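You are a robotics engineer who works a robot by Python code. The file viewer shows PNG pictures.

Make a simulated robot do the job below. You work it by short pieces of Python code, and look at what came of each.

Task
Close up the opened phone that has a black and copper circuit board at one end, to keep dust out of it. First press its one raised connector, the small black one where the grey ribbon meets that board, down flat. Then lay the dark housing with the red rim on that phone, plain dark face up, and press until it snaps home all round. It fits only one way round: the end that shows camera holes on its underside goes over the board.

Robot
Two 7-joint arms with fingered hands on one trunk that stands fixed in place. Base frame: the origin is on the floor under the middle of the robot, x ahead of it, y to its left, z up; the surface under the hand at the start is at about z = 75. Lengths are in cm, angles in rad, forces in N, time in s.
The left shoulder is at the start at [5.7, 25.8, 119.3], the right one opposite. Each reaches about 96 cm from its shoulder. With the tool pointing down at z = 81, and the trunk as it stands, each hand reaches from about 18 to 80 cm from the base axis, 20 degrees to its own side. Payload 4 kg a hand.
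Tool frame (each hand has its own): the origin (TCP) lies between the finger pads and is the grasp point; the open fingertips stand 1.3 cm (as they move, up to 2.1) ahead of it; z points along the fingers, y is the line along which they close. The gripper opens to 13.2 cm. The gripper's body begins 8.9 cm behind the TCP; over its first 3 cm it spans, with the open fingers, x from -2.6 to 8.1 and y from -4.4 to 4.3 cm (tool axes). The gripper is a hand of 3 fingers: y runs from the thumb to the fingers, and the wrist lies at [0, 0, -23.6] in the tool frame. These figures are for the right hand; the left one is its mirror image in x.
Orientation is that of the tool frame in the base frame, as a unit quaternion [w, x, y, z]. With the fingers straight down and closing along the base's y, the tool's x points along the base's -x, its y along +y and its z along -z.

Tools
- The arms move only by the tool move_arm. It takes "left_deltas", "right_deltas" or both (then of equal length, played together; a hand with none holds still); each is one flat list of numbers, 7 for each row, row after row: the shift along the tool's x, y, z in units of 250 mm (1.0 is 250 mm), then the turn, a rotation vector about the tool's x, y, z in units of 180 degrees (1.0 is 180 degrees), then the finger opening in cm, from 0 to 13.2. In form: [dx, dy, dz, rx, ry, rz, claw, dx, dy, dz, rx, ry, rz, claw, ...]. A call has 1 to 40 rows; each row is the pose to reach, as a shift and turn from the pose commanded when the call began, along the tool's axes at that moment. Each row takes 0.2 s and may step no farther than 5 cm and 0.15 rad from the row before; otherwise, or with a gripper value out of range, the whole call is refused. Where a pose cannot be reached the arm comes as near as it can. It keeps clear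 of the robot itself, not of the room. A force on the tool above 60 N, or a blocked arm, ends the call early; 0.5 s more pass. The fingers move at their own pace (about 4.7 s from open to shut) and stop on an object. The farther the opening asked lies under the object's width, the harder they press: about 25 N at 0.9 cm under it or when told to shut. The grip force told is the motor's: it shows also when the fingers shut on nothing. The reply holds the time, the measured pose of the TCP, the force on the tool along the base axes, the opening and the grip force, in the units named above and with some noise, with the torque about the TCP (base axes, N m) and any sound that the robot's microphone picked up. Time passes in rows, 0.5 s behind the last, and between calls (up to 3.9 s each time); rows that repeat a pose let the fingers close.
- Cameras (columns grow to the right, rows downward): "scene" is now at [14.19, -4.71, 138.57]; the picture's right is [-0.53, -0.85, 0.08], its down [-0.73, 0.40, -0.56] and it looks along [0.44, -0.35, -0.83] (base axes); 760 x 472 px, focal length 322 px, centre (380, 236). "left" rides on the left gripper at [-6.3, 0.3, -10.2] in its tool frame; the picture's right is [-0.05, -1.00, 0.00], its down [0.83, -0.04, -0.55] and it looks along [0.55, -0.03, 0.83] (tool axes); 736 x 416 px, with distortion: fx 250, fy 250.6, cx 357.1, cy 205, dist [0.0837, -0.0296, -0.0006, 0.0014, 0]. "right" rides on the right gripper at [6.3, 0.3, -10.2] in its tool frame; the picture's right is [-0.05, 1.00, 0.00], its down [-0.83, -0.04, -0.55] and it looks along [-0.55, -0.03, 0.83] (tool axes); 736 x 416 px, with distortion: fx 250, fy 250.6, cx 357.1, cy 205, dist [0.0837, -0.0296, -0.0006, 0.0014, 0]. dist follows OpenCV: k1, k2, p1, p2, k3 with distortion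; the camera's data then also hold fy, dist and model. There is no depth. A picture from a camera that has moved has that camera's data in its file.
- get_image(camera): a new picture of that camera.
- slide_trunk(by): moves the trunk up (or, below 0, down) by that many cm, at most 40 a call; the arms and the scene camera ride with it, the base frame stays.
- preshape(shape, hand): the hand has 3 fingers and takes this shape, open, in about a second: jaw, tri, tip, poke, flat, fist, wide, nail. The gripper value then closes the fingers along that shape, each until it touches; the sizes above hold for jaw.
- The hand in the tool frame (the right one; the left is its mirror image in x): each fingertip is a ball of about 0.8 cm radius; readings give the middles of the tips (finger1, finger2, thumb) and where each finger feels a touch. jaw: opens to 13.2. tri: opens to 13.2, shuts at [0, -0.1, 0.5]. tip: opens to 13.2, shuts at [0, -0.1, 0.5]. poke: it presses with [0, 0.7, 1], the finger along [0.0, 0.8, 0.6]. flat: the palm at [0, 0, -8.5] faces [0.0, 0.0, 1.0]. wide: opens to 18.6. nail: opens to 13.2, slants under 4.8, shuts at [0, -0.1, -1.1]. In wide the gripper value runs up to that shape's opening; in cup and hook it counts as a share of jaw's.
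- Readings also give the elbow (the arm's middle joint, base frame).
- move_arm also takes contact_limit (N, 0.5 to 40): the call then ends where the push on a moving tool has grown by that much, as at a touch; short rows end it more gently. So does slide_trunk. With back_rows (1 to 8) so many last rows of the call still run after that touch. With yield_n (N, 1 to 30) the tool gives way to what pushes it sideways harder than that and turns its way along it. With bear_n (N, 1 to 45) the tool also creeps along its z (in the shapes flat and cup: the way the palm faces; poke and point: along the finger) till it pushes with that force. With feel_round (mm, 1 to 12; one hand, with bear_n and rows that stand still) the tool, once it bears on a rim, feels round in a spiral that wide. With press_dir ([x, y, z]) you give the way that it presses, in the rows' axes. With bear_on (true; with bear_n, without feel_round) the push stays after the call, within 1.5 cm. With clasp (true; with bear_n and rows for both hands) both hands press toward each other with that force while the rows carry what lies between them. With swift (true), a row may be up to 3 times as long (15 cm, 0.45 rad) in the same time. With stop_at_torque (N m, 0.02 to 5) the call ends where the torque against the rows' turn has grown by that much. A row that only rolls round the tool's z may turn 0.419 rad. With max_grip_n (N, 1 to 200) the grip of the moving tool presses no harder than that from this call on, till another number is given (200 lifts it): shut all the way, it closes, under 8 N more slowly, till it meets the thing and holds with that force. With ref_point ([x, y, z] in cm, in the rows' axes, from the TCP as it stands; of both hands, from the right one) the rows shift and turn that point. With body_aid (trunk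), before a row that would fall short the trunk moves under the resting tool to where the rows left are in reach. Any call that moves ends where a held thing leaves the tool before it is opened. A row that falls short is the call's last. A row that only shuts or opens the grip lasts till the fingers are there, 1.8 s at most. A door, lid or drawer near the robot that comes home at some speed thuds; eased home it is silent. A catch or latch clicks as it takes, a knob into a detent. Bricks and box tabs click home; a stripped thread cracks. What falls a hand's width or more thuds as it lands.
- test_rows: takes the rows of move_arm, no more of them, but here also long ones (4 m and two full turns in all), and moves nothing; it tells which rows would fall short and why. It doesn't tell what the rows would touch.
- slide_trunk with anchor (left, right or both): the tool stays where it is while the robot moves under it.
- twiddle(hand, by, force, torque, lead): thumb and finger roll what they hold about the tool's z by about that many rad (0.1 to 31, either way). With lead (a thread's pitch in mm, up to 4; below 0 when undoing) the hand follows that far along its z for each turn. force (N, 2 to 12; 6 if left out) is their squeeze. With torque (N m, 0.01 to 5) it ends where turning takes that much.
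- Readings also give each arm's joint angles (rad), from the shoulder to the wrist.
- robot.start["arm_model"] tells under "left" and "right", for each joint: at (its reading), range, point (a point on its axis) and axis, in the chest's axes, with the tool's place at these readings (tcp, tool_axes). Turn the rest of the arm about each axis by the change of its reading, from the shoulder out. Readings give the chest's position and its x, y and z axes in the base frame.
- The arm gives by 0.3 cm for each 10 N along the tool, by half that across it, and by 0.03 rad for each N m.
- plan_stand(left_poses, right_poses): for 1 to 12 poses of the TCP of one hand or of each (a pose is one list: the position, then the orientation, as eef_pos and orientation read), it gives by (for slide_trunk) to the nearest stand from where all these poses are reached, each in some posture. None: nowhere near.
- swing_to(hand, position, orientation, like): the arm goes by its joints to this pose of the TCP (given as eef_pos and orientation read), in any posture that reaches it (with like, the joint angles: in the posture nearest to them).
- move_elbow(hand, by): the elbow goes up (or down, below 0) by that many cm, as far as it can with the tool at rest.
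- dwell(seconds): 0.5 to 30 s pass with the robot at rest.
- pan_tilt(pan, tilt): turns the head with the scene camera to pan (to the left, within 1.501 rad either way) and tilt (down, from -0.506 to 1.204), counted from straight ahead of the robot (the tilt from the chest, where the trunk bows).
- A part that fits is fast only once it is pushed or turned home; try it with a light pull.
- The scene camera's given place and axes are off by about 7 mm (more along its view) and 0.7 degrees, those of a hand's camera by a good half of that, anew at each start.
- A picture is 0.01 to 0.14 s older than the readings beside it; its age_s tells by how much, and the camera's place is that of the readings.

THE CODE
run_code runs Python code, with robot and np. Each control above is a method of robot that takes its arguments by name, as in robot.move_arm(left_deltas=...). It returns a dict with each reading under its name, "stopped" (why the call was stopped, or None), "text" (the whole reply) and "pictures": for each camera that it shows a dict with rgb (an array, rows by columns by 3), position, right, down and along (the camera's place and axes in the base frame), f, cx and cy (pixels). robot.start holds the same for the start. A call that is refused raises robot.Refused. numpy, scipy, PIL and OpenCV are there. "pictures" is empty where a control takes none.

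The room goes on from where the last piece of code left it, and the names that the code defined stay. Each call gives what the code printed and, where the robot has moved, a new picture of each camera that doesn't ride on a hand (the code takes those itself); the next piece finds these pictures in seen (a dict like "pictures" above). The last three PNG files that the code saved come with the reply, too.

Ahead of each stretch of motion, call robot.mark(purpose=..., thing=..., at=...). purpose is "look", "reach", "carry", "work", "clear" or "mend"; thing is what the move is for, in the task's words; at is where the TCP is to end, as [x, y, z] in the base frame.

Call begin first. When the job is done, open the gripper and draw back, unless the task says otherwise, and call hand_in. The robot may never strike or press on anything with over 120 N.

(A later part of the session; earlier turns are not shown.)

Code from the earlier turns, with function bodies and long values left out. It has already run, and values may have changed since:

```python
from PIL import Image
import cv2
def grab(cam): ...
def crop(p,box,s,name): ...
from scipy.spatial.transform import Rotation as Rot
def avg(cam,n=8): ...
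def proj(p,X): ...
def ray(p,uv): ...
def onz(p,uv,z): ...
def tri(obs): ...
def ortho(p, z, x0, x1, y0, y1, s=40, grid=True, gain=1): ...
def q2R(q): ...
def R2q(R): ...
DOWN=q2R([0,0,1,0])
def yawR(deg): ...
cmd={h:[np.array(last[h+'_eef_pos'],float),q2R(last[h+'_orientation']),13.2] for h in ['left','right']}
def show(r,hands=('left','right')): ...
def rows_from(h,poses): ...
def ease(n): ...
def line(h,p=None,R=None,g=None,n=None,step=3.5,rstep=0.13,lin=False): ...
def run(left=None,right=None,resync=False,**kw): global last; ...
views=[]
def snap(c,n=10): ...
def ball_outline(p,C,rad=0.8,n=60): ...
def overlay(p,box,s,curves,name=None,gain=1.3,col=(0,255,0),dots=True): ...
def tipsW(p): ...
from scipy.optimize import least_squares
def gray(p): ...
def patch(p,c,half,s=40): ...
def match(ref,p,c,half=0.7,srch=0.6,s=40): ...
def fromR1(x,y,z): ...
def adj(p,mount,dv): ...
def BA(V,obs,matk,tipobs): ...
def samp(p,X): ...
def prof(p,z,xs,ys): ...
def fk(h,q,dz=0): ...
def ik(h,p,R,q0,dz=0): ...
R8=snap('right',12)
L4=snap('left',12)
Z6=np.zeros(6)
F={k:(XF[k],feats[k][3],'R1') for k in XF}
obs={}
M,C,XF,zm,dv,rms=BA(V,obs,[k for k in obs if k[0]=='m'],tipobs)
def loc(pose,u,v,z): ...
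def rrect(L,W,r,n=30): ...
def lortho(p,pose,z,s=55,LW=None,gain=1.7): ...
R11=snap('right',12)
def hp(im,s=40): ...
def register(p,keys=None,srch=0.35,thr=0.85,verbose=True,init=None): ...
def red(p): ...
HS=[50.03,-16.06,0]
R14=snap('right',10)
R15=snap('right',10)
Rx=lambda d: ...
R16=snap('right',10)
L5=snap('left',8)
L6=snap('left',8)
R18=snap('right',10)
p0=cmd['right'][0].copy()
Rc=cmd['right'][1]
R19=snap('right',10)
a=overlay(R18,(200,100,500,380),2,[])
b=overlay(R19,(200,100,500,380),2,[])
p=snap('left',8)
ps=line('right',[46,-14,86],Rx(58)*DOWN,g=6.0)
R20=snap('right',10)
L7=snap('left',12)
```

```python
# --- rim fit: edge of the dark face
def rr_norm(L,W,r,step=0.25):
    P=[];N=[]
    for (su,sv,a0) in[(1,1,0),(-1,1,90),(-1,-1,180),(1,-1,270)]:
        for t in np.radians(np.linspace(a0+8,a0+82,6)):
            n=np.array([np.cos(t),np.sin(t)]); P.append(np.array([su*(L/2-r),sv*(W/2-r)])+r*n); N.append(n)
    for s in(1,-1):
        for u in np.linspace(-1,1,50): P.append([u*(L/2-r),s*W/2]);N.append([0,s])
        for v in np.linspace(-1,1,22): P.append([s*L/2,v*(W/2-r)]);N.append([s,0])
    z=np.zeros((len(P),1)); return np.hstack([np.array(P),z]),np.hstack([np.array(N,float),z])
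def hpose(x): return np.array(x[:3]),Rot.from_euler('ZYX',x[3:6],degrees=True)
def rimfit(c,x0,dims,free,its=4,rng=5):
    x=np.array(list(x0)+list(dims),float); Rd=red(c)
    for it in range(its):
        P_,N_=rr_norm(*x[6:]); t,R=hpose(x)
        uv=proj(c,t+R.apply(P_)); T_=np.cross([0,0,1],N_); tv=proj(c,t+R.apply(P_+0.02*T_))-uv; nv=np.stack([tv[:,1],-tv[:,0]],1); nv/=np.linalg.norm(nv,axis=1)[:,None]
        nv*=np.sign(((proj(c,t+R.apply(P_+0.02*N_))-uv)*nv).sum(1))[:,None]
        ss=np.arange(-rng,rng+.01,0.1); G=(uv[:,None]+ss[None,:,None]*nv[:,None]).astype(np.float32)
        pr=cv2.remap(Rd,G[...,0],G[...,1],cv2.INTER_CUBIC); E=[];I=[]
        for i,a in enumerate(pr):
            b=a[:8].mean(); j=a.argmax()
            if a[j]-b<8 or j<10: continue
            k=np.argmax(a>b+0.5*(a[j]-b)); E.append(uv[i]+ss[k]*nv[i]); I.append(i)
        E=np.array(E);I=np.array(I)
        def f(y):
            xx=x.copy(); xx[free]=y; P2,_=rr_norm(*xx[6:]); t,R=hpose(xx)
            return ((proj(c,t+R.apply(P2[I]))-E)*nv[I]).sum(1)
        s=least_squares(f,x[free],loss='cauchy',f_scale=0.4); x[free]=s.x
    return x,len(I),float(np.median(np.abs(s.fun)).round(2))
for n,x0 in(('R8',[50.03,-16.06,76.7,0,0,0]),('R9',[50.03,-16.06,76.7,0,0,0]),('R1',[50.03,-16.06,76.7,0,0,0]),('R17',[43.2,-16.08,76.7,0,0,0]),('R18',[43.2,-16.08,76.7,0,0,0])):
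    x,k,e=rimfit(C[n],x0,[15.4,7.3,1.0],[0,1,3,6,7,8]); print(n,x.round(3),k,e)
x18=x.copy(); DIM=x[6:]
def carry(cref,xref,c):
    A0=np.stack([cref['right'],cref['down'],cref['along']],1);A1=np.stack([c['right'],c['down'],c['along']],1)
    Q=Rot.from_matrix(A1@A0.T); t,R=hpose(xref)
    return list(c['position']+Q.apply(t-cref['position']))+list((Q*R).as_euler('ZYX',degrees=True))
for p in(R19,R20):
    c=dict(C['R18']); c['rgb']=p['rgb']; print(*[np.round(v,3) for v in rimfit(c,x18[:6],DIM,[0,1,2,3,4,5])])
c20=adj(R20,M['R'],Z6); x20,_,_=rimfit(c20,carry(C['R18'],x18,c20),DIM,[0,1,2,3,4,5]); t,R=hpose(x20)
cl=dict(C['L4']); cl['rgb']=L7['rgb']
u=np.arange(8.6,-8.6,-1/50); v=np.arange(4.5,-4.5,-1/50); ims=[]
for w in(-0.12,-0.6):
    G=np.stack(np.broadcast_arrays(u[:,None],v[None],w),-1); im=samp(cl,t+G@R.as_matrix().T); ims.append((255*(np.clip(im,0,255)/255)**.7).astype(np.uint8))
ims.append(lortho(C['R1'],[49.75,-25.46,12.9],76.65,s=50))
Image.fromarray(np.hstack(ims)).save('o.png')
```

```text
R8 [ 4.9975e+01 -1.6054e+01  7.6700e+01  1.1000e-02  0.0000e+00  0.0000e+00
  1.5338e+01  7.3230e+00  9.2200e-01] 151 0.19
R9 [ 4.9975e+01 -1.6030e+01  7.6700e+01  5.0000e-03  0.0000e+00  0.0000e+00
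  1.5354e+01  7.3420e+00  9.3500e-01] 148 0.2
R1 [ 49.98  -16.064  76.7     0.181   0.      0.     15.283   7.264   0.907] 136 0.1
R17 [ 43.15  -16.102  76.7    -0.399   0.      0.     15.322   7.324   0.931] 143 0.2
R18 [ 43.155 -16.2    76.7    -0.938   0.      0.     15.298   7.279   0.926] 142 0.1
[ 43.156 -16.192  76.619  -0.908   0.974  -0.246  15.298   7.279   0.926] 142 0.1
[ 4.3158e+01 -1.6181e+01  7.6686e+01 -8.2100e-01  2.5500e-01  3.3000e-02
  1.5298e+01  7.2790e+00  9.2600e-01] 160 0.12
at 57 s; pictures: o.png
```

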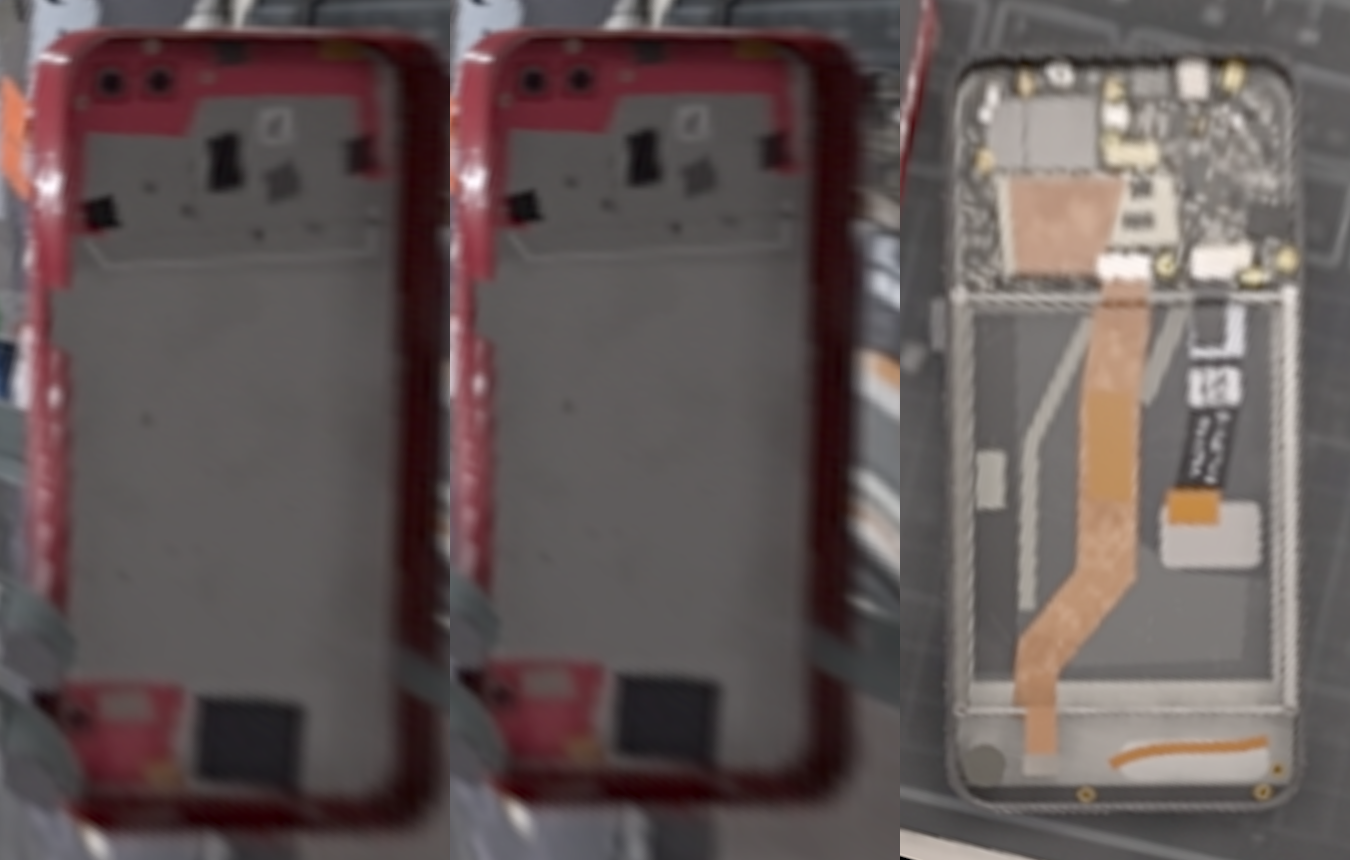

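```python
np.set_printoptions(suppress=True,linewidth=150)
MS=25; MX1,MY1=60.0,-1.0
mxs=MX1-np.arange(int(19.6*MS))/MS; mys=MY1-np.arange(int(40*MS))/MS
MG=np.stack(np.broadcast_arrays(mxs[:,None],mys[None],zm),-1)
def matimg(c,G=MG):
    uv=proj(c,G).astype(np.float32); H,W=c['rgb'].shape[:2]
    d=G-c['position']; dep=d@c['along']; rr=np.hypot(d@c['right'],d@c['down'])/np.maximum(dep,1e-3)
    ok=(uv[...,0]>1)&(uv[...,0]<W-2)&(uv[...,1]>1)&(uv[...,1]<H-2)&(dep>1)&(rr<1.7)
    g=np.log(cv2.remap(c['rgb'].astype(np.float32).mean(-1),uv[...,0],uv[...,1],cv2.INTER_CUBIC,borderMode=cv2.BORDER_REPLICATE).clip(1)+8)
    h=cv2.GaussianBlur(g,(0,0),0.06*MS)-cv2.GaussianBlur(g,(0,0),0.25*MS)
    h[~ok]=np.nan; return h
for n,p in(('L5',L5),('L6',L6),('L7',L7),('R16',R16),('R19',R19)): C[n]=register(p,keys=lambda k:k[0]=='m',thr=0.78)
def maskobj(c,pose,L,W,zt):
    m=np.zeros(MG.shape[:2],np.uint8); pts=[]
    for z in(zm,zt):
        X=loc(pose,np.array([1,1,-1,-1])*(L/2+.5),np.array([1,-1,-1,1])*(W/2+.5),z); d=X-c['position']; X=c['position']+d*((zm-c['position'][2])/d[:,2:])
        pts+=list(np.stack([(MY1-X[:,1])*MS,(MX1-X[:,0])*MS],1))
    cv2.fillConvexPoly(m,cv2.convexHull(np.array(pts).astype(np.int32)),1); return m>0
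st=[]
for n in ['R0','R1','R2','R3','R5','R7','R8','R9','L0','L3','L6','L7','R17']:
    h=matimg(C[n]); h[maskobj(C[n],[49.75,-25.46,12.9],15.2,7.1,76.7)]=np.nan
    if n!='L7': h[maskobj(C[n],[43.15,-16.1,0] if n in('L6','R17') else HS,15.7,7.6,76.7)]=np.nan
    st.append(h)
import warnings; warnings.simplefilter('ignore')
MAP=np.nanmedian(st,0).astype(np.float32)
Image.fromarray((np.nan_to_num(MAP)*1200+128).clip(0,255).astype(np.uint8)).save('o.png')
def regmap(p,init=None,verbose=True):
    h=p['cam'][0].upper(); d0=Z6.copy()
    for it,sr in enumerate((9,4)):
        c0=adj(p,M[h],d0); im=matimg(c0); n=25; X=[];U=[];Wt=[]
        for i in range(n+sr,MAP.shape[0]-n-sr,20):
            for j in range(n+sr,MAP.shape[1]-n-sr,20):
                T=MAP[i-n:i+n+1,j-n:j+n+1]; I=im[i-n-sr:i+n+sr+1,j-n-sr:j+n+sr+1]
                if np.isnan(T).any() or np.isnan(I).any(): continue
                m=cv2.matchTemplate(I,T,cv2.TM_CCOEFF_NORMED); a,b=np.unravel_index(m.argmax(),m.shape)
                if m.max()<0.75 or min(a,b)==0 or max(a,b)==2*sr: continue
                g=np.array([m[a+1,b]-m[a-1,b],m[a,b+1]-m[a,b-1]])/2
                H=-np.array([[m[a+1,b]-2*m[a,b]+m[a-1,b],(m[a+1,b+1]+m[a-1,b-1]-m[a+1,b-1]-m[a-1,b+1])/4],[0,m[a,b+1]-2*m[a,b]+m[a,b-1]]]); H[1,0]=H[0,1]
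                w,Vv=np.linalg.eigh(H)
                if w[0]<=1e-3: continue
                dd=np.array([a-sr,b-sr])+np.linalg.solve(H,g)
                X.append(MG[i,j]); U.append(proj(c0,MG[i,j]-[dd[0]/MS,dd[1]/MS,0])); Wt.append((Vv*np.sqrt(w/0.06)).T)
        X=np.array(X);U=np.array(U);Wt=np.array(Wt)
        f=lambda d: np.concatenate([np.einsum('nij,nj->ni',Wt,(onz(adj(p,M[h],d),U,zm)-X)[:,:2]).ravel()/0.02,d/[.08,.08,.08,.0025,.0025,.0025]])
        s=least_squares(f,d0,loss='soft_l1',f_scale=1); d0=s.x
    if verbose: print('regmap',len(X),d0.round(3),(np.median(np.abs(s.fun))*0.02).round(3))
    return adj(p,M[h],d0)
PH0=np.array([49.75,-25.46,12.9])
def movephone(X,pose):
    a=np.radians(pose[2]-PH0[2]); Rz=np.array([[np.cos(a),-np.sin(a),0],[np.sin(a),np.cos(a),0],[0,0,1]])
    return (X-[PH0[0],PH0[1],0])@Rz.T+[pose[0],pose[1],0]
def phonepose(c):
    o={}
    for k in XF:
        if k[0]=='m': continue
        best=max([match(C[ref],c,XF[k],F[k][1],srch=0.4) for ref in obs[k]],key=lambda t:t[1])
        if best[1]>0.86: o[k]=best[0]
    X=np.array([XF[k] for k in o]);U=np.array(list(o.values()))
    s=least_squares(lambda q:(proj(c,movephone(X,q))-U).ravel(),PH0,loss='cauchy',f_scale=0.3)
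    return s.x,len(o),np.median(np.abs(s.fun)).round(2)
for n,p in(('R8',R8),('R11',R11),('R14',R14),('R15',R15),('R16',R16),('R19',R19),('L4',L4),('L6',L6)):
    c=regmap(p); print(n,*[np.round(v,3) for v in phonepose(c)])
    if n not in('R8','L4'): C[n]=c
```

```text
dv [ 0.106  0.112 -0.031  0.001 -0.     0.   ] {'m2': 0.2, 'm3': 0.4, 'm4': 0.2, 'm5': 0.1, 'mm0': 0.1, 'mm1': 0.0, 'mm2': 0.1, 'mm3': 0.0, 'mm4': 0.0, 'mm5': 0.0, 'mm7': 0.2, 'mm9': 0.1, 'mm11': 0.5}
dv [ 0.098  0.138 -0.057 -0.     0.001  0.001] {'m2': 0.2, 'm3': 0.2, 'm5': 0.6, 'mm0': 0.0, 'mm1': 0.0, 'mm2': 0.1, 'mm3': 0.1, 'mm4': 0.0, 'mm5': 0.0, 'mm9': 0.3, 'mm11': 0.3}
dv [ 0.106  0.077 -0.025 -0.    -0.001  0.001] {'m5': 0.1, 'mm0': 0.1, 'mm1': 0.1, 'mm2': 0.0, 'mm3': 0.0, 'mm4': 0.1, 'mm5': 0.0}
dv [ 0.134 -0.058 -0.112  0.     0.001 -0.003] {'m5': 1.1, 'mm0': 0.0, 'mm1': 0.1, 'mm2': 0.2, 'mm3': 0.2, 'mm6': 0.2}
dv [ 0.228  0.1   -0.109  0.001  0.001  0.   ] {'mm0': 0.0, 'mm1': 0.1, 'mm2': 0.1, 'mm3': 0.2, 'mm6': 0.1}
regmap 209 [-0.125 -0.012 -0.072  0.     0.001  0.001] 0.004
R8 [ 49.753 -25.449  12.833] 16 0.09
regmap 208 [-0.129 -0.01  -0.029 -0.     0.    -0.   ] 0.004
R11 [ 49.756 -25.462  12.791] 14 0.1
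regmap 163 [ 0.094 -0.006 -0.031 -0.001  0.     0.   ] 0.004
R14 [ 49.772 -25.62   12.843] 10 0.11
regmap 182 [ 0.134 -0.022 -0.071 -0.    -0.002 -0.001] 0.004
R15 [ 49.765 -25.617  12.878] 12 0.09
regmap 194 [ 0.034 -0.106 -0.048 -0.001  0.001 -0.001] 0.005
R16 [ 49.773 -25.656  12.665] 10 0.21
regmap 129 [ 0.115  0.085 -0.022 -0.001  0.002  0.001] 0.005
R19 [ 49.768 -25.623  12.841] 11 0.14
regmap 231 [ 0.007 -0.04   0.056  0.001  0.001  0.   ] 0.004
L4 [ 49.744 -25.374  13.293] 6 0.19
regmap 321 [ 0.088  0.138 -0.045  0.     0.     0.001] 0.003
L6 [ 49.766 -25.622  13.381] 12 0.23
at 57 s; pictures: o.png
```

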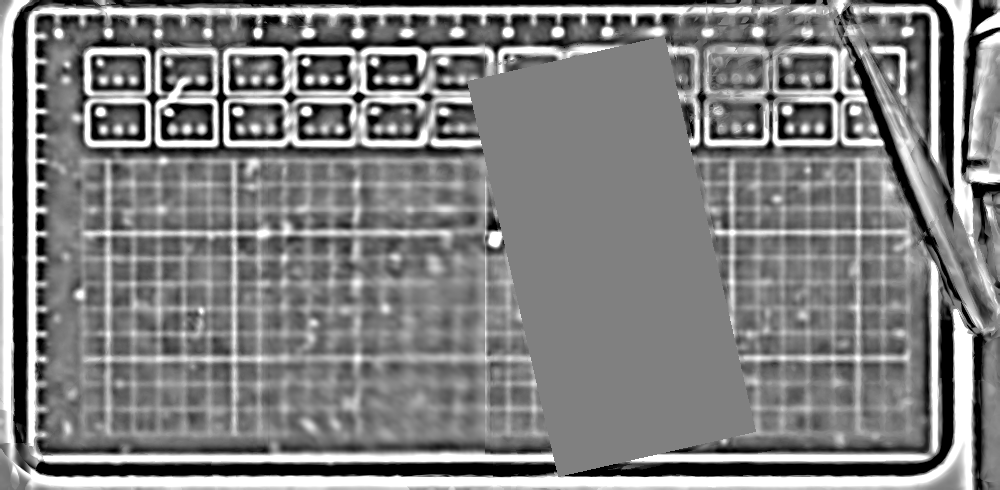

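```python
def strip(c,pose,z,side,rng_):
    s=np.arange(-0.6,0.6,0.004); a=np.arange(*rng_,0.05)
    if side=='L': X=loc(pose,a[:,None],3.55+s[None],z)
    if side=='R': X=loc(pose,a[:,None],-3.55-s[None],z)
    if side=='F': X=loc(pose,7.6+s[None],a[:,None],z)
    if side=='N': X=loc(pose,-7.6-s[None],a[:,None],z)
    pr=samp(c,X).mean(0)
    im=np.repeat((255*(np.clip(pr,0,255)/255)**.6)[None],110,0).astype(np.uint8).copy()
    cv2.polylines(im,[np.stack([np.arange(len(s)),109-pr.mean(1)*0.9],1).astype(np.int32)],False,(0,255,0))
    for k in range(-5,6): cv2.line(im,(150+25*k,0),(150+25*k,110 if k==0 else 8),(255,255,0))
    cv2.putText(im,side+str(rng_),(5,22),0,.45,(255,255,255)); im[:,-2:]=0; im[-2:]=0
    return im
rows=[]
for n in['R1','R7','R6','R8','L0','R0']:
    rows.append(np.hstack([strip(C[n],PH0,76.66,sd,rg) for sd,rg in[('L',(3.2,6.2)),('R',(3.2,6.2)),('L',(-6.7,-6.1)),('R',(-6.7,-6.1))]]))
    cv2.putText(rows[-1],n,(200,100),0,.6,(255,255,255))
Image.fromarray(np.vstack(rows)).save('o.png')
rows=[]
for n in['R1','R7','R6','R8','L0','R0']:
    rows.append(np.hstack([strip(C[n],PH0,76.66,sd,rg) for sd,rg in[('L',(-3,1)),('R',(-3,1)),('F',(-1,2.4)),('N',(-2.2,2.2))]]))
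    cv2.putText(rows[-1],n,(200,100),0,.6,(255,255,255))
Image.fromarray(np.vstack(rows)).save('o2.png')
```

```text
at 57 s; pictures: o.png, o2.png
```

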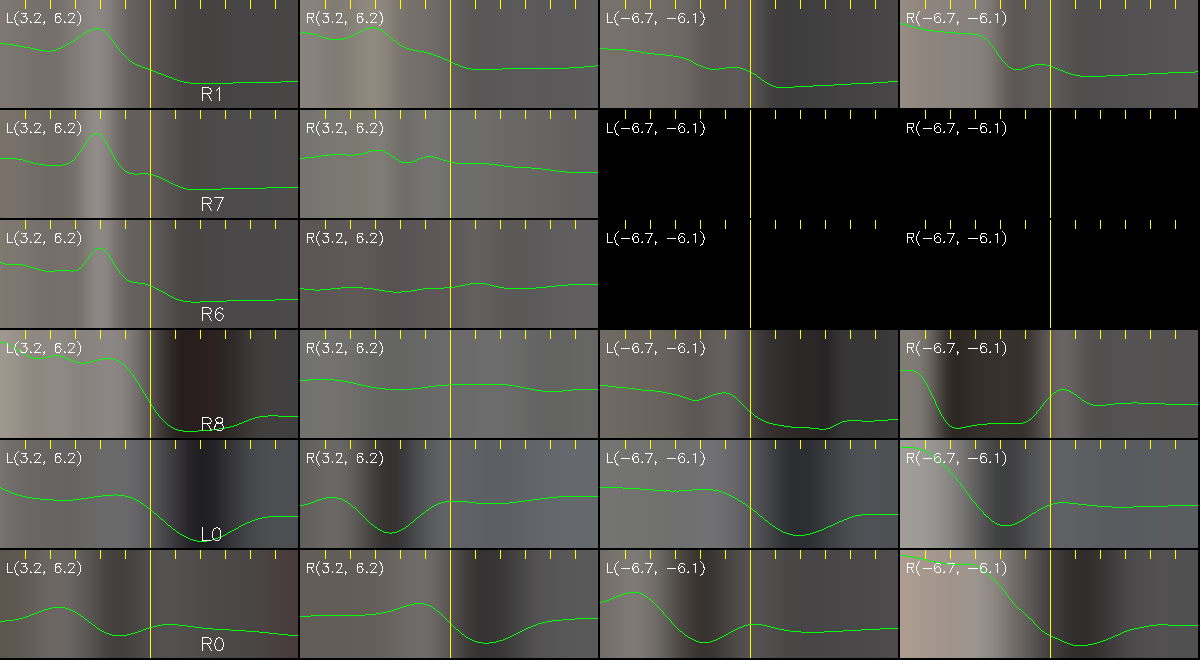

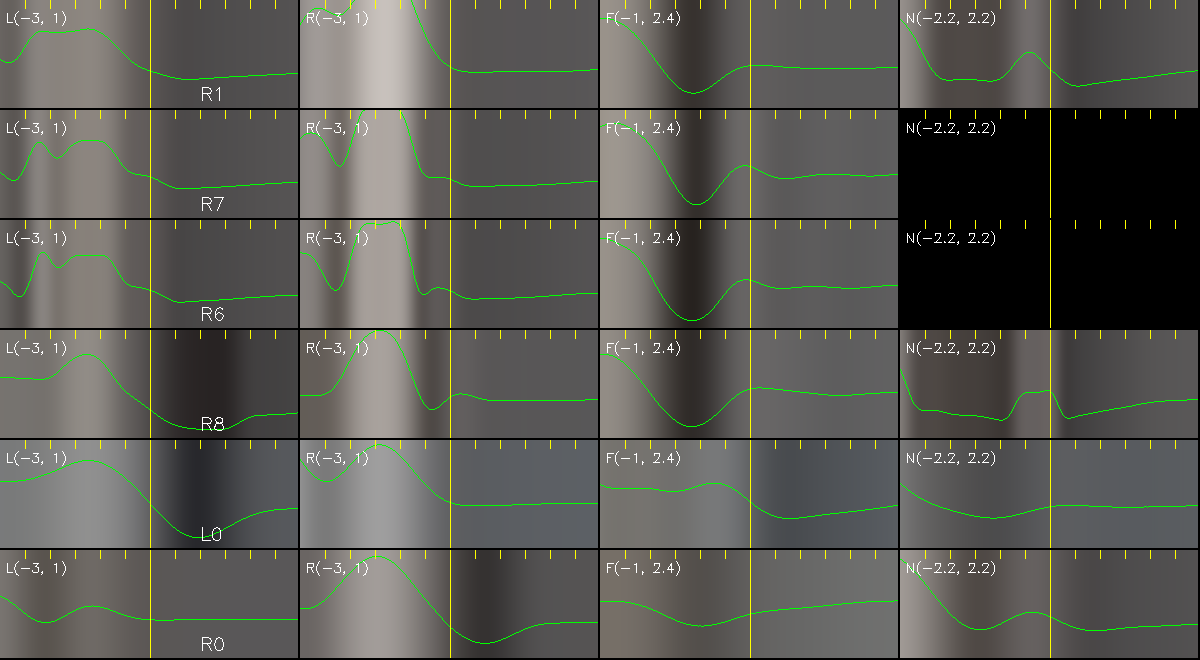

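```python
PH=np.array([49.762,-25.61,12.92])
# camera -> TCP (from nominal data of all right views)
def camR(c):
    return Rot.from_matrix(np.stack([c['right'],c['down'],c['along']],1))
rv=[p for p in views if p['cam']=='right']
RC=Rot.concatenate([q2R(p['q']).inv()*camR(adj(p,M['R'],Z6)) for p in rv]).mean()
TC=np.mean([q2R(p['q']).inv().apply(adj(p,M['R'],Z6)['position']-p['tcp']) for p in rv],0); print(TC)
def tcp_of(c):
    R=camR(c)*RC.inv(); return c['position']-R.apply(TC),R
x19,_,_=rimfit(C['R19'],carry(C['R18'],x18,C['R19']),DIM,[0,1,2,3,4,5]); print(x19.round(3))
def tcp_for(c,x,xt):
    p,R=tcp_of(c); t,Rh=hpose(x); t2,Rh2=hpose(xt); Q=Rh2*Rh.inv()
    return t2+Q.apply(p-t),Q*R
pt,Rt=tcp_for(C['R19'],x19,[PH[0],PH[1],78.15,PH[2],2.0,0]); print(pt,(Rt*DOWN.inv()).as_euler('ZYX',degrees=True))
robot.mark(purpose="carry",thing="dark housing onto the opened phone",at=list(map(float,pt-[0,0,0.9])))
p0,R0_,_=cmd['right']; n=17; rvv=(Rt*R0_.inv()).as_rotvec(); ps=[]
for i in range(1,n+1):
    s=0.5-0.5*np.cos(np.pi*min(1,i/14)); sz=0.5-0.5*np.cos(np.pi*(i/n)**1.2)
    p=p0+s*(pt-p0); p[2]=p0[2]+sz*(pt[2]-p0[2]); ps.append((p,Rot.from_rotvec(s*rvv)*R0_,6.0))
r=run(right=ps)
def measure():
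    p=snap('right',12); c=regmap(p); x,k,e=rimfit(c,carry(C['R19'],x19,c),DIM,[0,1,2,3,4,5])
    t,R=hpose(x); a=np.radians(PH[2]); out=[]
    for u in(7.7,-7.7):
        b=t+R.apply([u,0,-0.61]); d=b[:2]-PH[:2]
        out.append([d@[np.cos(a),np.sin(a)]-u,d@[-np.sin(a),np.cos(a)],b[2]])
    print('housing',x[:6].round(3),k,e,'\n far/near (du,dv,zbottom)',np.round(out,3).tolist(),'tcp',tcp_of(c)[0].round(2))
    return c,x
c,x=measure(); crop(c,(0,0,736,416),2,'r.png')
L8=snap('left',10); overlay(L8,(290,20,420,210),5,[],'l.png',gain=1.5)
```

```text
[  6.51939336   0.29254322 -10.17390409]
[ 45.283 -16.147  79.007  -0.939   1.224  -0.22   15.298   7.279   0.926]
[ 44.93555377 -26.76736672  78.25280301] [13.82752394  0.81804766  0.45589484]
t 61.2 stopped None
right eef_pos=[44.96, -26.7, 78.2] orientation=[-0.007, -0.12, 0.993, 0.003] contact_force=[0.0, -1.1, -0.7] wrist_torque=[0.03, -0.03, -0.01] grip_width=7.13 gripper_force=14.1 shape=jaw fingertips=[[1.18, 4.53, 0.5], [-1.25, 4.44, 0.53], [-0.02, -4.39, 0.4]] touch=[[1.22, 3.87, 0.52], [-1.08, 3.9, 0.49], [0.03, -3.78, 0.4]] joint angles=[-0.487, 2.124, 0.499, 2.131, -1.391, 1.08, 2.182] elbow=[25.7, -53.59, 119.37]
right joints allow a turn about the tool's z of [1.047, -5.061]
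regmap 246 [ 0.114  0.042 -0.07  -0.002 -0.    -0.001] 0.006
housing [ 49.906 -25.473  78.243  12.759   1.666  -0.144] 163 0.2 
 far/near (du,dv,zbottom) [[0.15, 0.078, 77.409], [0.156, 0.121, 77.857]] tcp [ 45.07 -26.62  78.33]
at 61 s; pictures: scene, r.png, l.png
```

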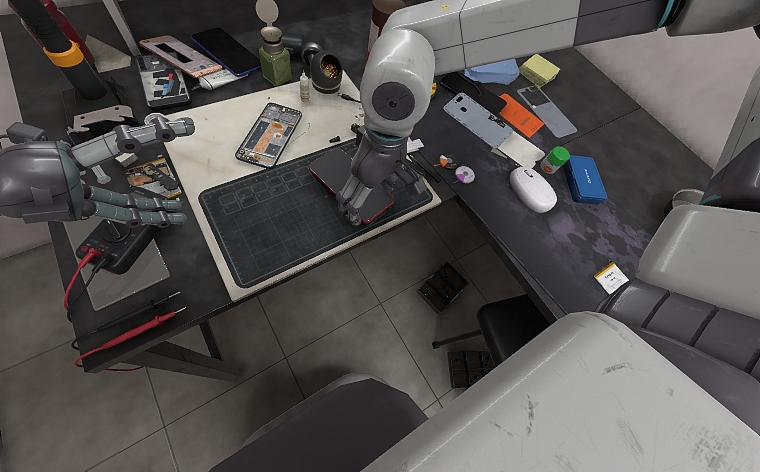

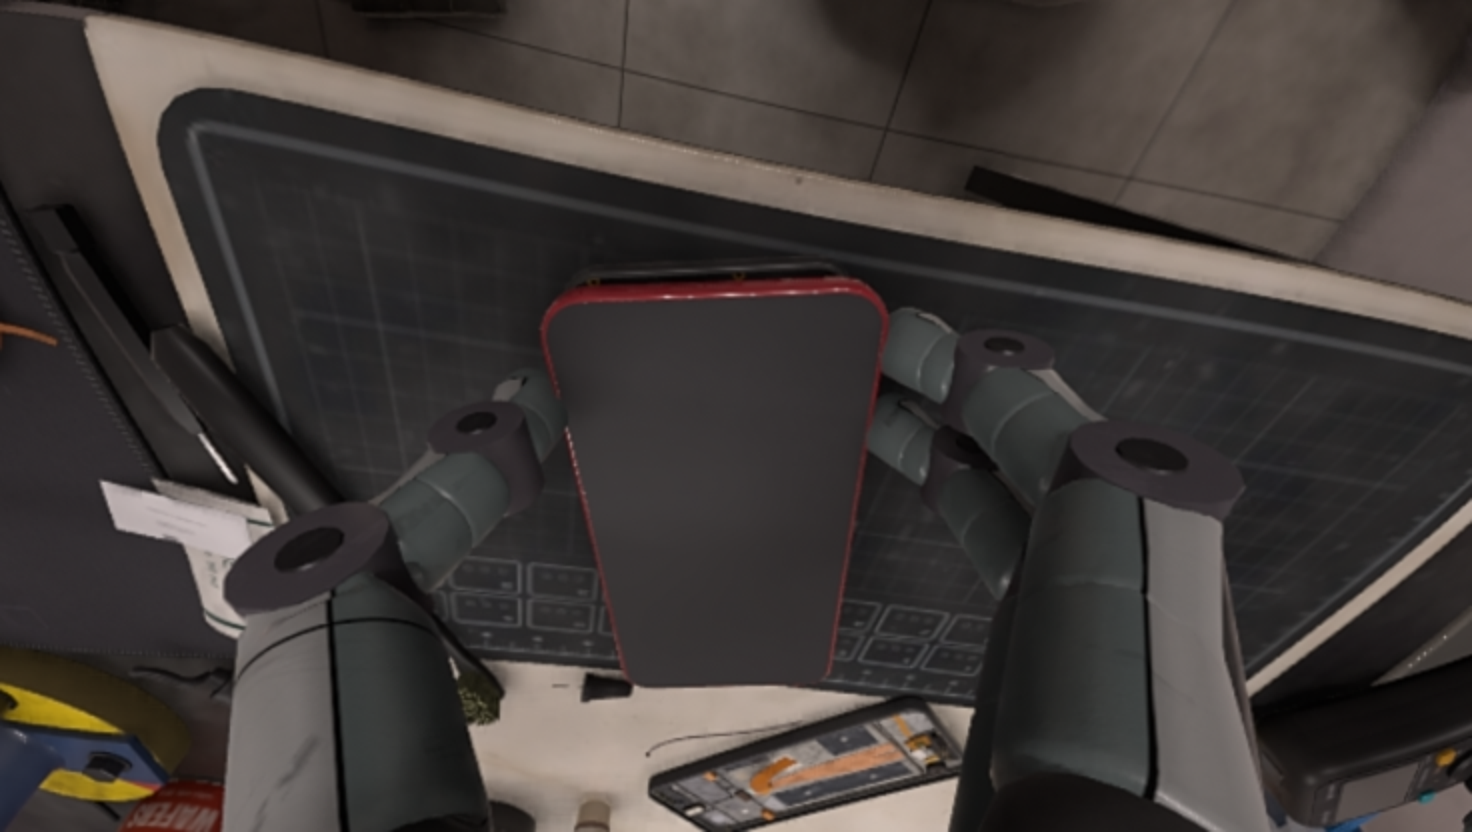

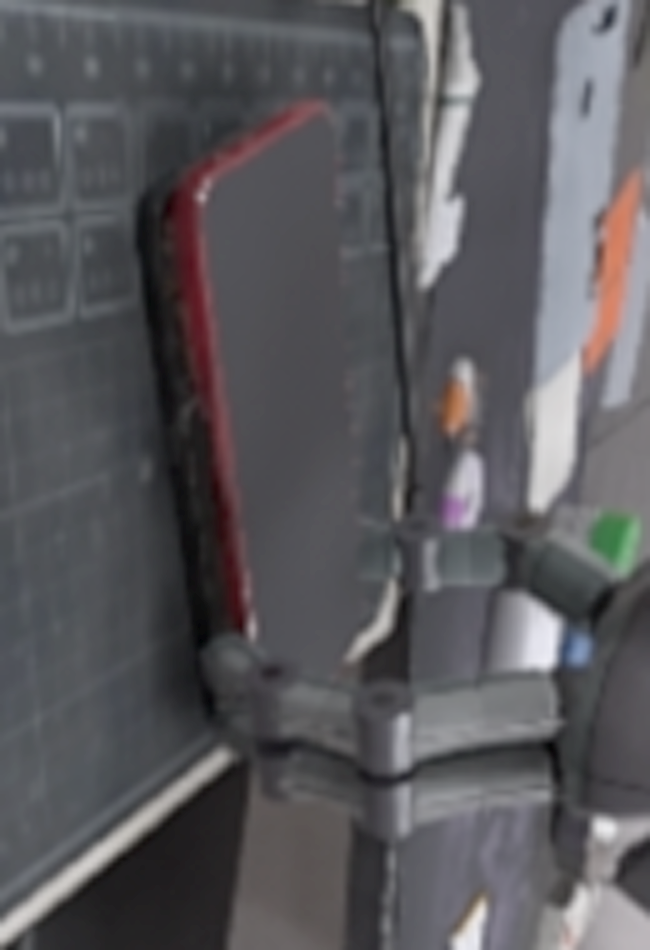

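```python
def goto_housing(c,x,xt,n=4,**kw):
    p,R=tcp_of(c); pt,Rt=tcp_for(c,x,xt)
    return run(right=line('right',cmd['right'][0]+pt-p,Rt*R.inv()*cmd['right'][1],g=6.0,n=n),**kw)
r=goto_housing(c,x,[PH[0]+0.02,PH[1],77.72,PH[2],2.1,0])
c,x=measure()
ph=proj(c,loc(PH,*rrect(15.25,7.17,1.0).T,76.73))
overlay(c,(250,110,470,200),6,[ph],'r.png',gain=1.7)
L8=snap('left',10); overlay(L8,(290,20,420,210),5,[],'l.png',gain=1.5)
```

```text
t 62.3 stopped None
right eef_pos=[44.85, -26.84, 77.77] orientation=[-0.011, -0.123, 0.992, 0.006] contact_force=[0.2, 0.2, -0.6] wrist_torque=[-0.02, -0.03, 0.01] grip_width=7.13 gripper_force=13.9 shape=jaw fingertips=[[1.18, 4.53, 0.5], [-1.25, 4.44, 0.53], [-0.02, -4.39, 0.4]] touch=[[1.15, 3.89, 0.53], [-1.13, 3.9, 0.59], [-0.03, -3.9, 0.4]] joint angles=[-0.496, 2.119, 0.492, 2.126, -1.391, 1.075, 2.162] elbow=[25.72, -54.01, 119.22]
right joints allow a turn about the tool's z of [1.047, -5.061]
regmap 248 [ 0.09  -0.092 -0.045 -0.001  0.001 -0.001] 0.006
housing [ 49.748 -25.638  77.685  13.288   2.441   0.292] 148 0.1 
 far/near (du,dv,zbottom) [[-0.053, 0.028, 76.748], [-0.039, -0.071, 77.404]] tcp [ 44.93 -26.83  77.83]
at 62 s; pictures: scene, r.png, l.png
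```

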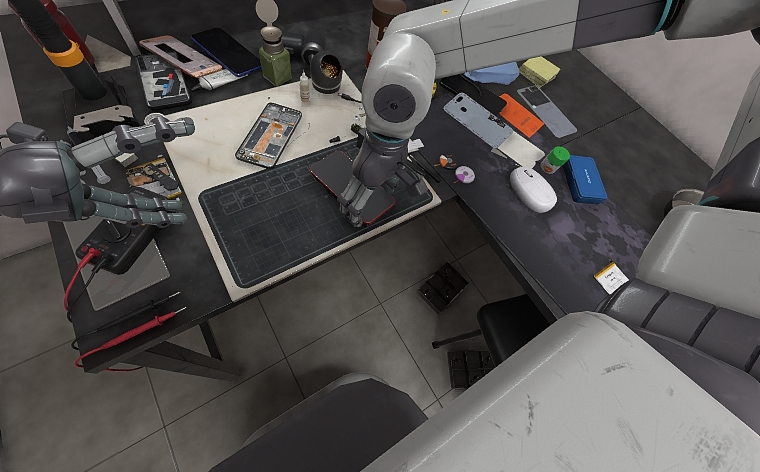

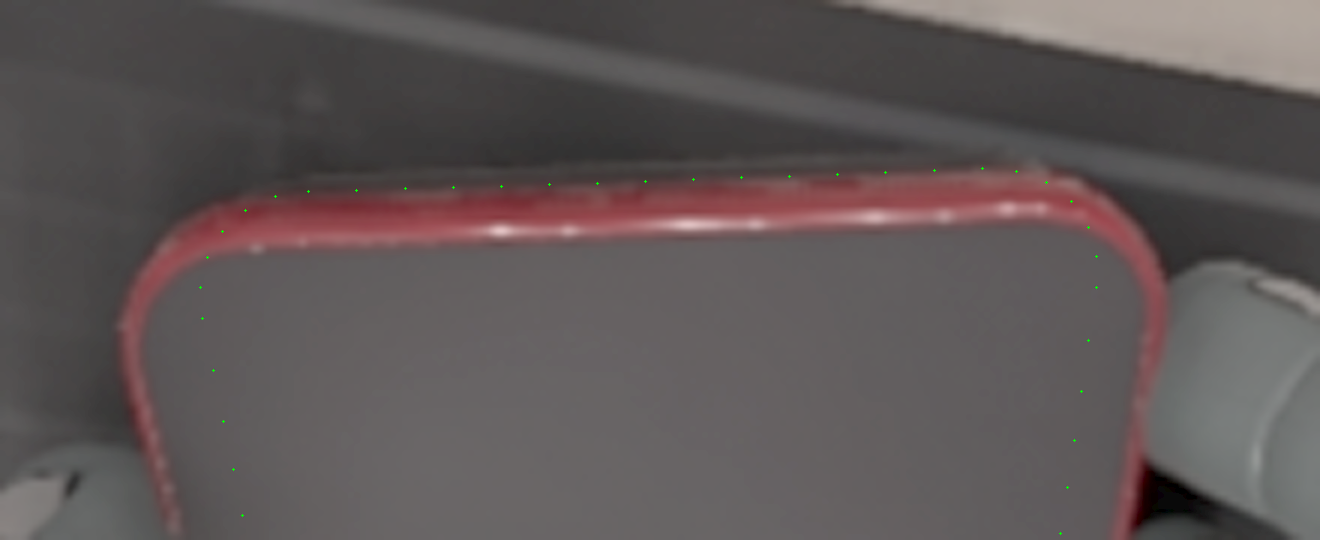

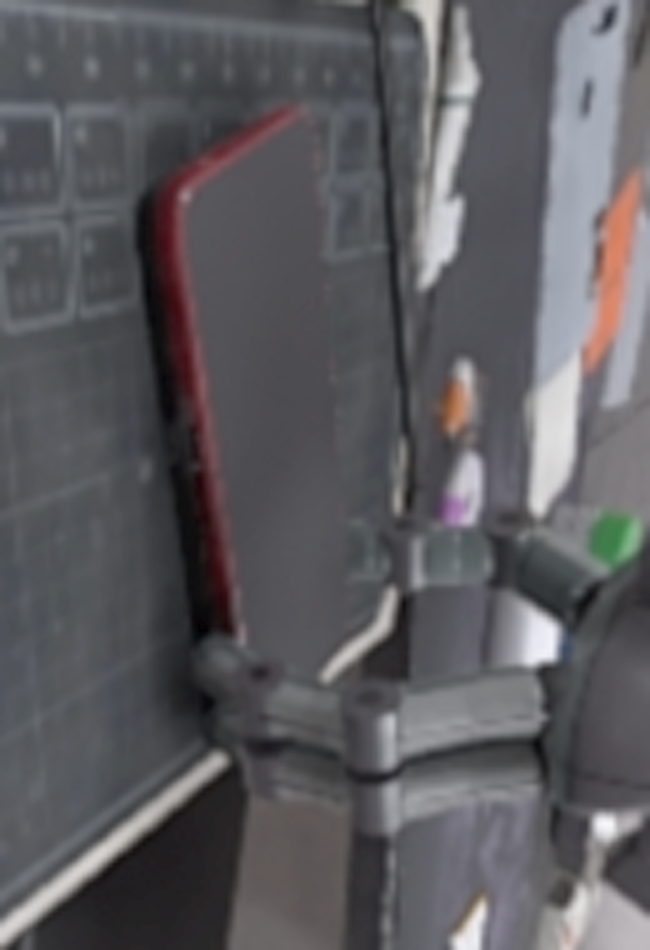

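```python
p0=cmd['right'][0].copy(); Rc=Rot.from_euler('z',-0.2,degrees=True)*cmd['right'][1]
a=np.radians(PH[2]); U=np.array([np.cos(a),np.sin(a),0]); Vv=np.array([-np.sin(a),np.cos(a),0])
d=0.06*U+0.04*Vv
r=run(right=[(p0+d+[0,0,dz],Rc,6.0) for dz in(-0.02,-0.1,-0.2,-0.3,-0.38,-0.45,-0.5)],contact_limit=3)
c,x=measure()
ph=proj(c,loc(PH,*rrect(15.25,7.17,1.0).T,76.73))
overlay(c,(250,110,470,200),6,[ph],'r.png',gain=1.7)
L8=snap('left',10); overlay(L8,(290,20,420,210),5,[],'l.png',gain=1.5)
```

```text
t 64.0 stopped None
right eef_pos=[44.92, -26.7, 77.43] orientation=[-0.011, -0.12, 0.993, 0.007] contact_force=[0.8, 0.9, 1.1] wrist_torque=[-0.06, -0.04, 0.04] grip_width=7.12 gripper_force=14.0 shape=jaw fingertips=[[1.18, 4.53, 0.5], [-1.25, 4.44, 0.53], [-0.02, -4.39, 0.4]] touch=[[1.21, 3.95, 0.51], [-1.08, 3.98, 0.43], [-0.12, -3.93, 0.51]] joint angles=[-0.508, 2.128, 0.492, 2.121, -1.395, 1.063, 2.173] elbow=[26.21, -53.96, 119.45]
right joints allow a turn about the tool's z of [1.047, -5.061]
regmap 248 [ 0.122 -0.029 -0.091 -0.001  0.    -0.001] 0.005
housing [ 49.847 -25.609  77.269  12.777   2.576   0.434] 140 0.1 
 far/near (du,dv,zbottom) [[0.048, -0.032, 76.313], [0.063, 0.006, 77.005]] tcp [ 45.02 -26.76  77.42]
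at 64 s; pictures: scene, r.png, l.png
```

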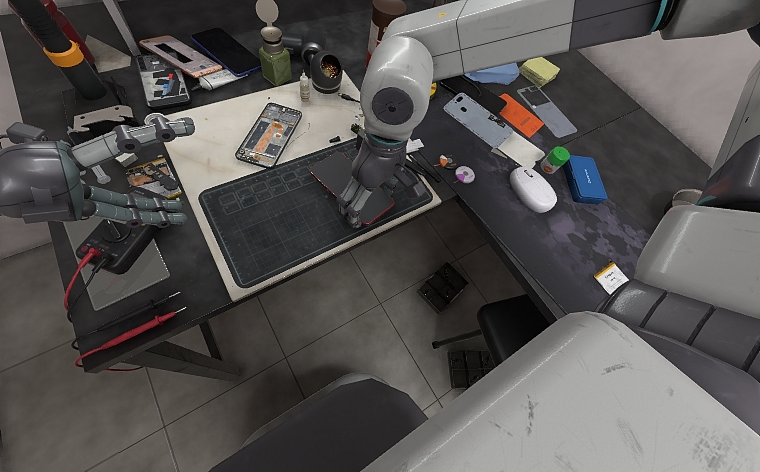

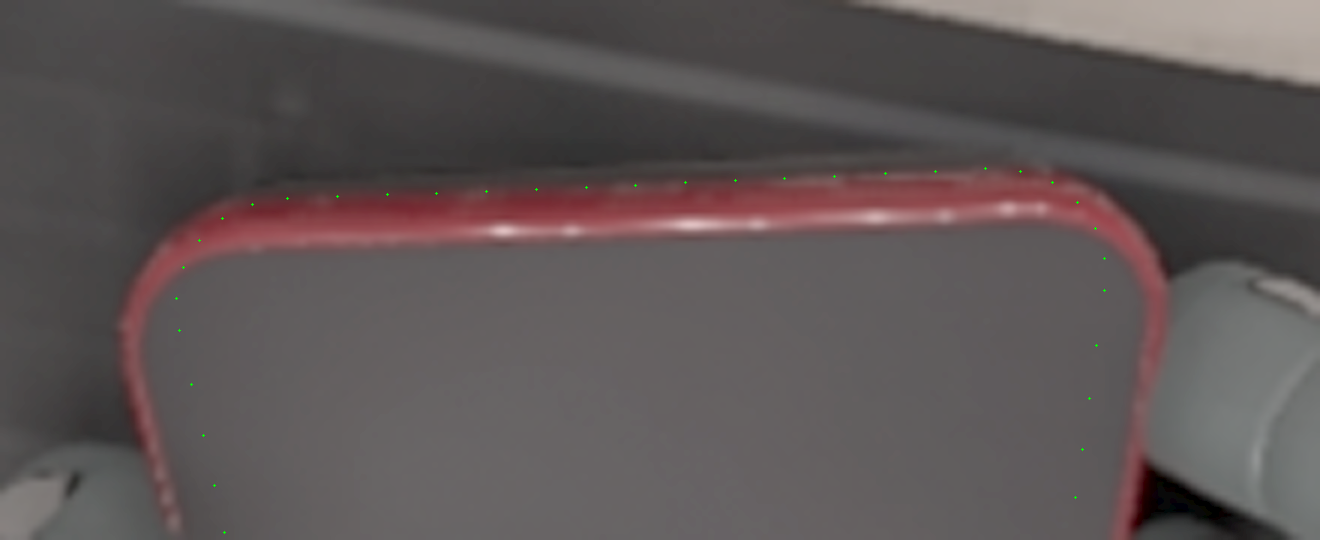

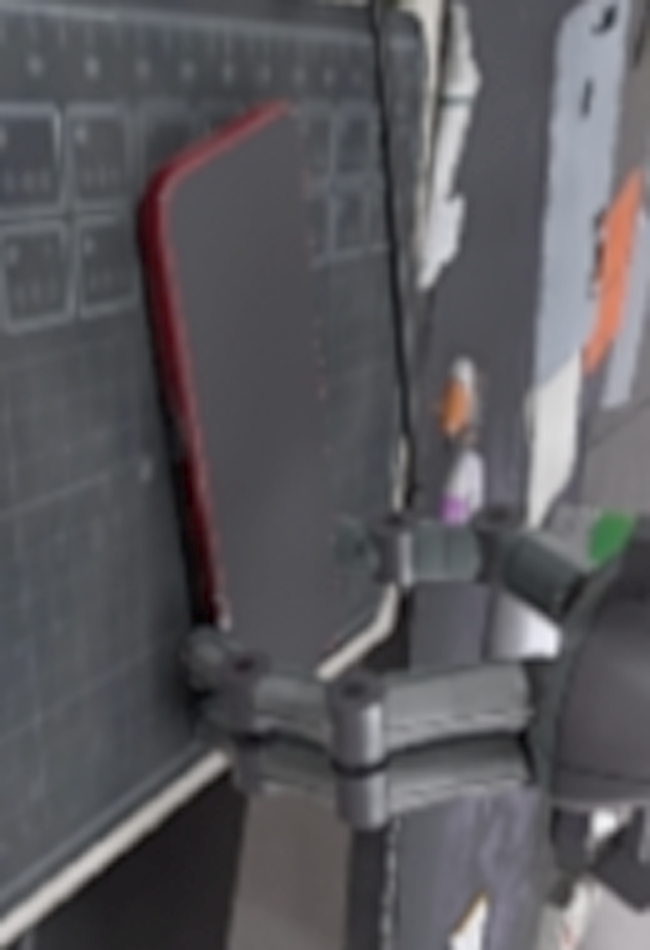

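```python
p0=cmd['right'][0].copy(); Rc=Rot.from_rotvec(-np.radians(0.4)*Vv-np.radians(0.3)*U)*cmd['right'][1]
d=-0.07*U
r=run(right=[(p0+d,Rc,6.0),(p0+d+[0,0,-0.02],Rc,6.0),(p0+d+[0,0,-0.02],Rc,6.0),(p0+d,Rc,8.5),(p0+d+[0,0,0.06],Rc,8.5)])
def measure2(x0=None):
    p=snap('right',12); c=regmap(p); x,k,e=rimfit(c,[PH[0],PH[1],77.0,PH[2],0,0] if x0 is None else x0[:6],DIM,[0,1,2,3,4,5],its=5,rng=6)
    t,R=hpose(x); a=np.radians(PH[2]); out=[]
    for u,v in((7.7,3.6),(7.7,-3.6),(-7.7,3.6),(-7.7,-3.6)):
        b=t+R.apply([u,v,0]); d=b[:2]-PH[:2]
        out.append([d@[np.cos(a),np.sin(a)]-u,d@[-np.sin(a),np.cos(a)]-v,b[2]])
    print('housing',x[:6].round(3),k,e,'\n FL FR NL NR (du,dv,ztop)',np.round(out,2).tolist(),'tcp',tcp_of(c)[0].round(2))
    return c,x
c,x=measure2()
overlay(c,(180,100,540,380),3,[],'r.png',gain=1.7)
L9=snap('left',10); overlay(L9,(290,20,420,210),5,[],'l.png',gain=1.5)
```

```text
t 66.1 stopped None
right eef_pos=[44.87, -26.66, 77.3] orientation=[-0.008, -0.119, 0.993, 0.003] contact_force=[-1.4, 0.0, 0.6] wrist_torque=[0.03, 0.01, 0.0] grip_width=8.69 gripper_force=0.1 shape=jaw fingertips=[[1.19, 5.18, 0.48], [-1.18, 5.26, 0.49], [0.0, -5.2, 0.37]] joint angles=[-0.503, 2.129, 0.489, 2.129, -1.405, 1.061, 2.185] elbow=[25.94, -54.13, 119.09]
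right joints allow a turn about the tool's z of [1.047, -5.061]
regmap 249 [-0.011 -0.08   0.072 -0.001 -0.    -0.003] 0.006
housing [ 49.702 -25.643  76.825  12.733   0.354  -0.132] 145 0.1 
 FL FR NL NR (du,dv,ztop) [[-0.05, -0.04, 76.77], [-0.08, -0.04, 76.79], [-0.05, 0.01, 76.86], [-0.08, 0.01, 76.88]] tcp [ 44.9  -26.77  77.41]
at 66 s; pictures: scene, r.png, l.png
```

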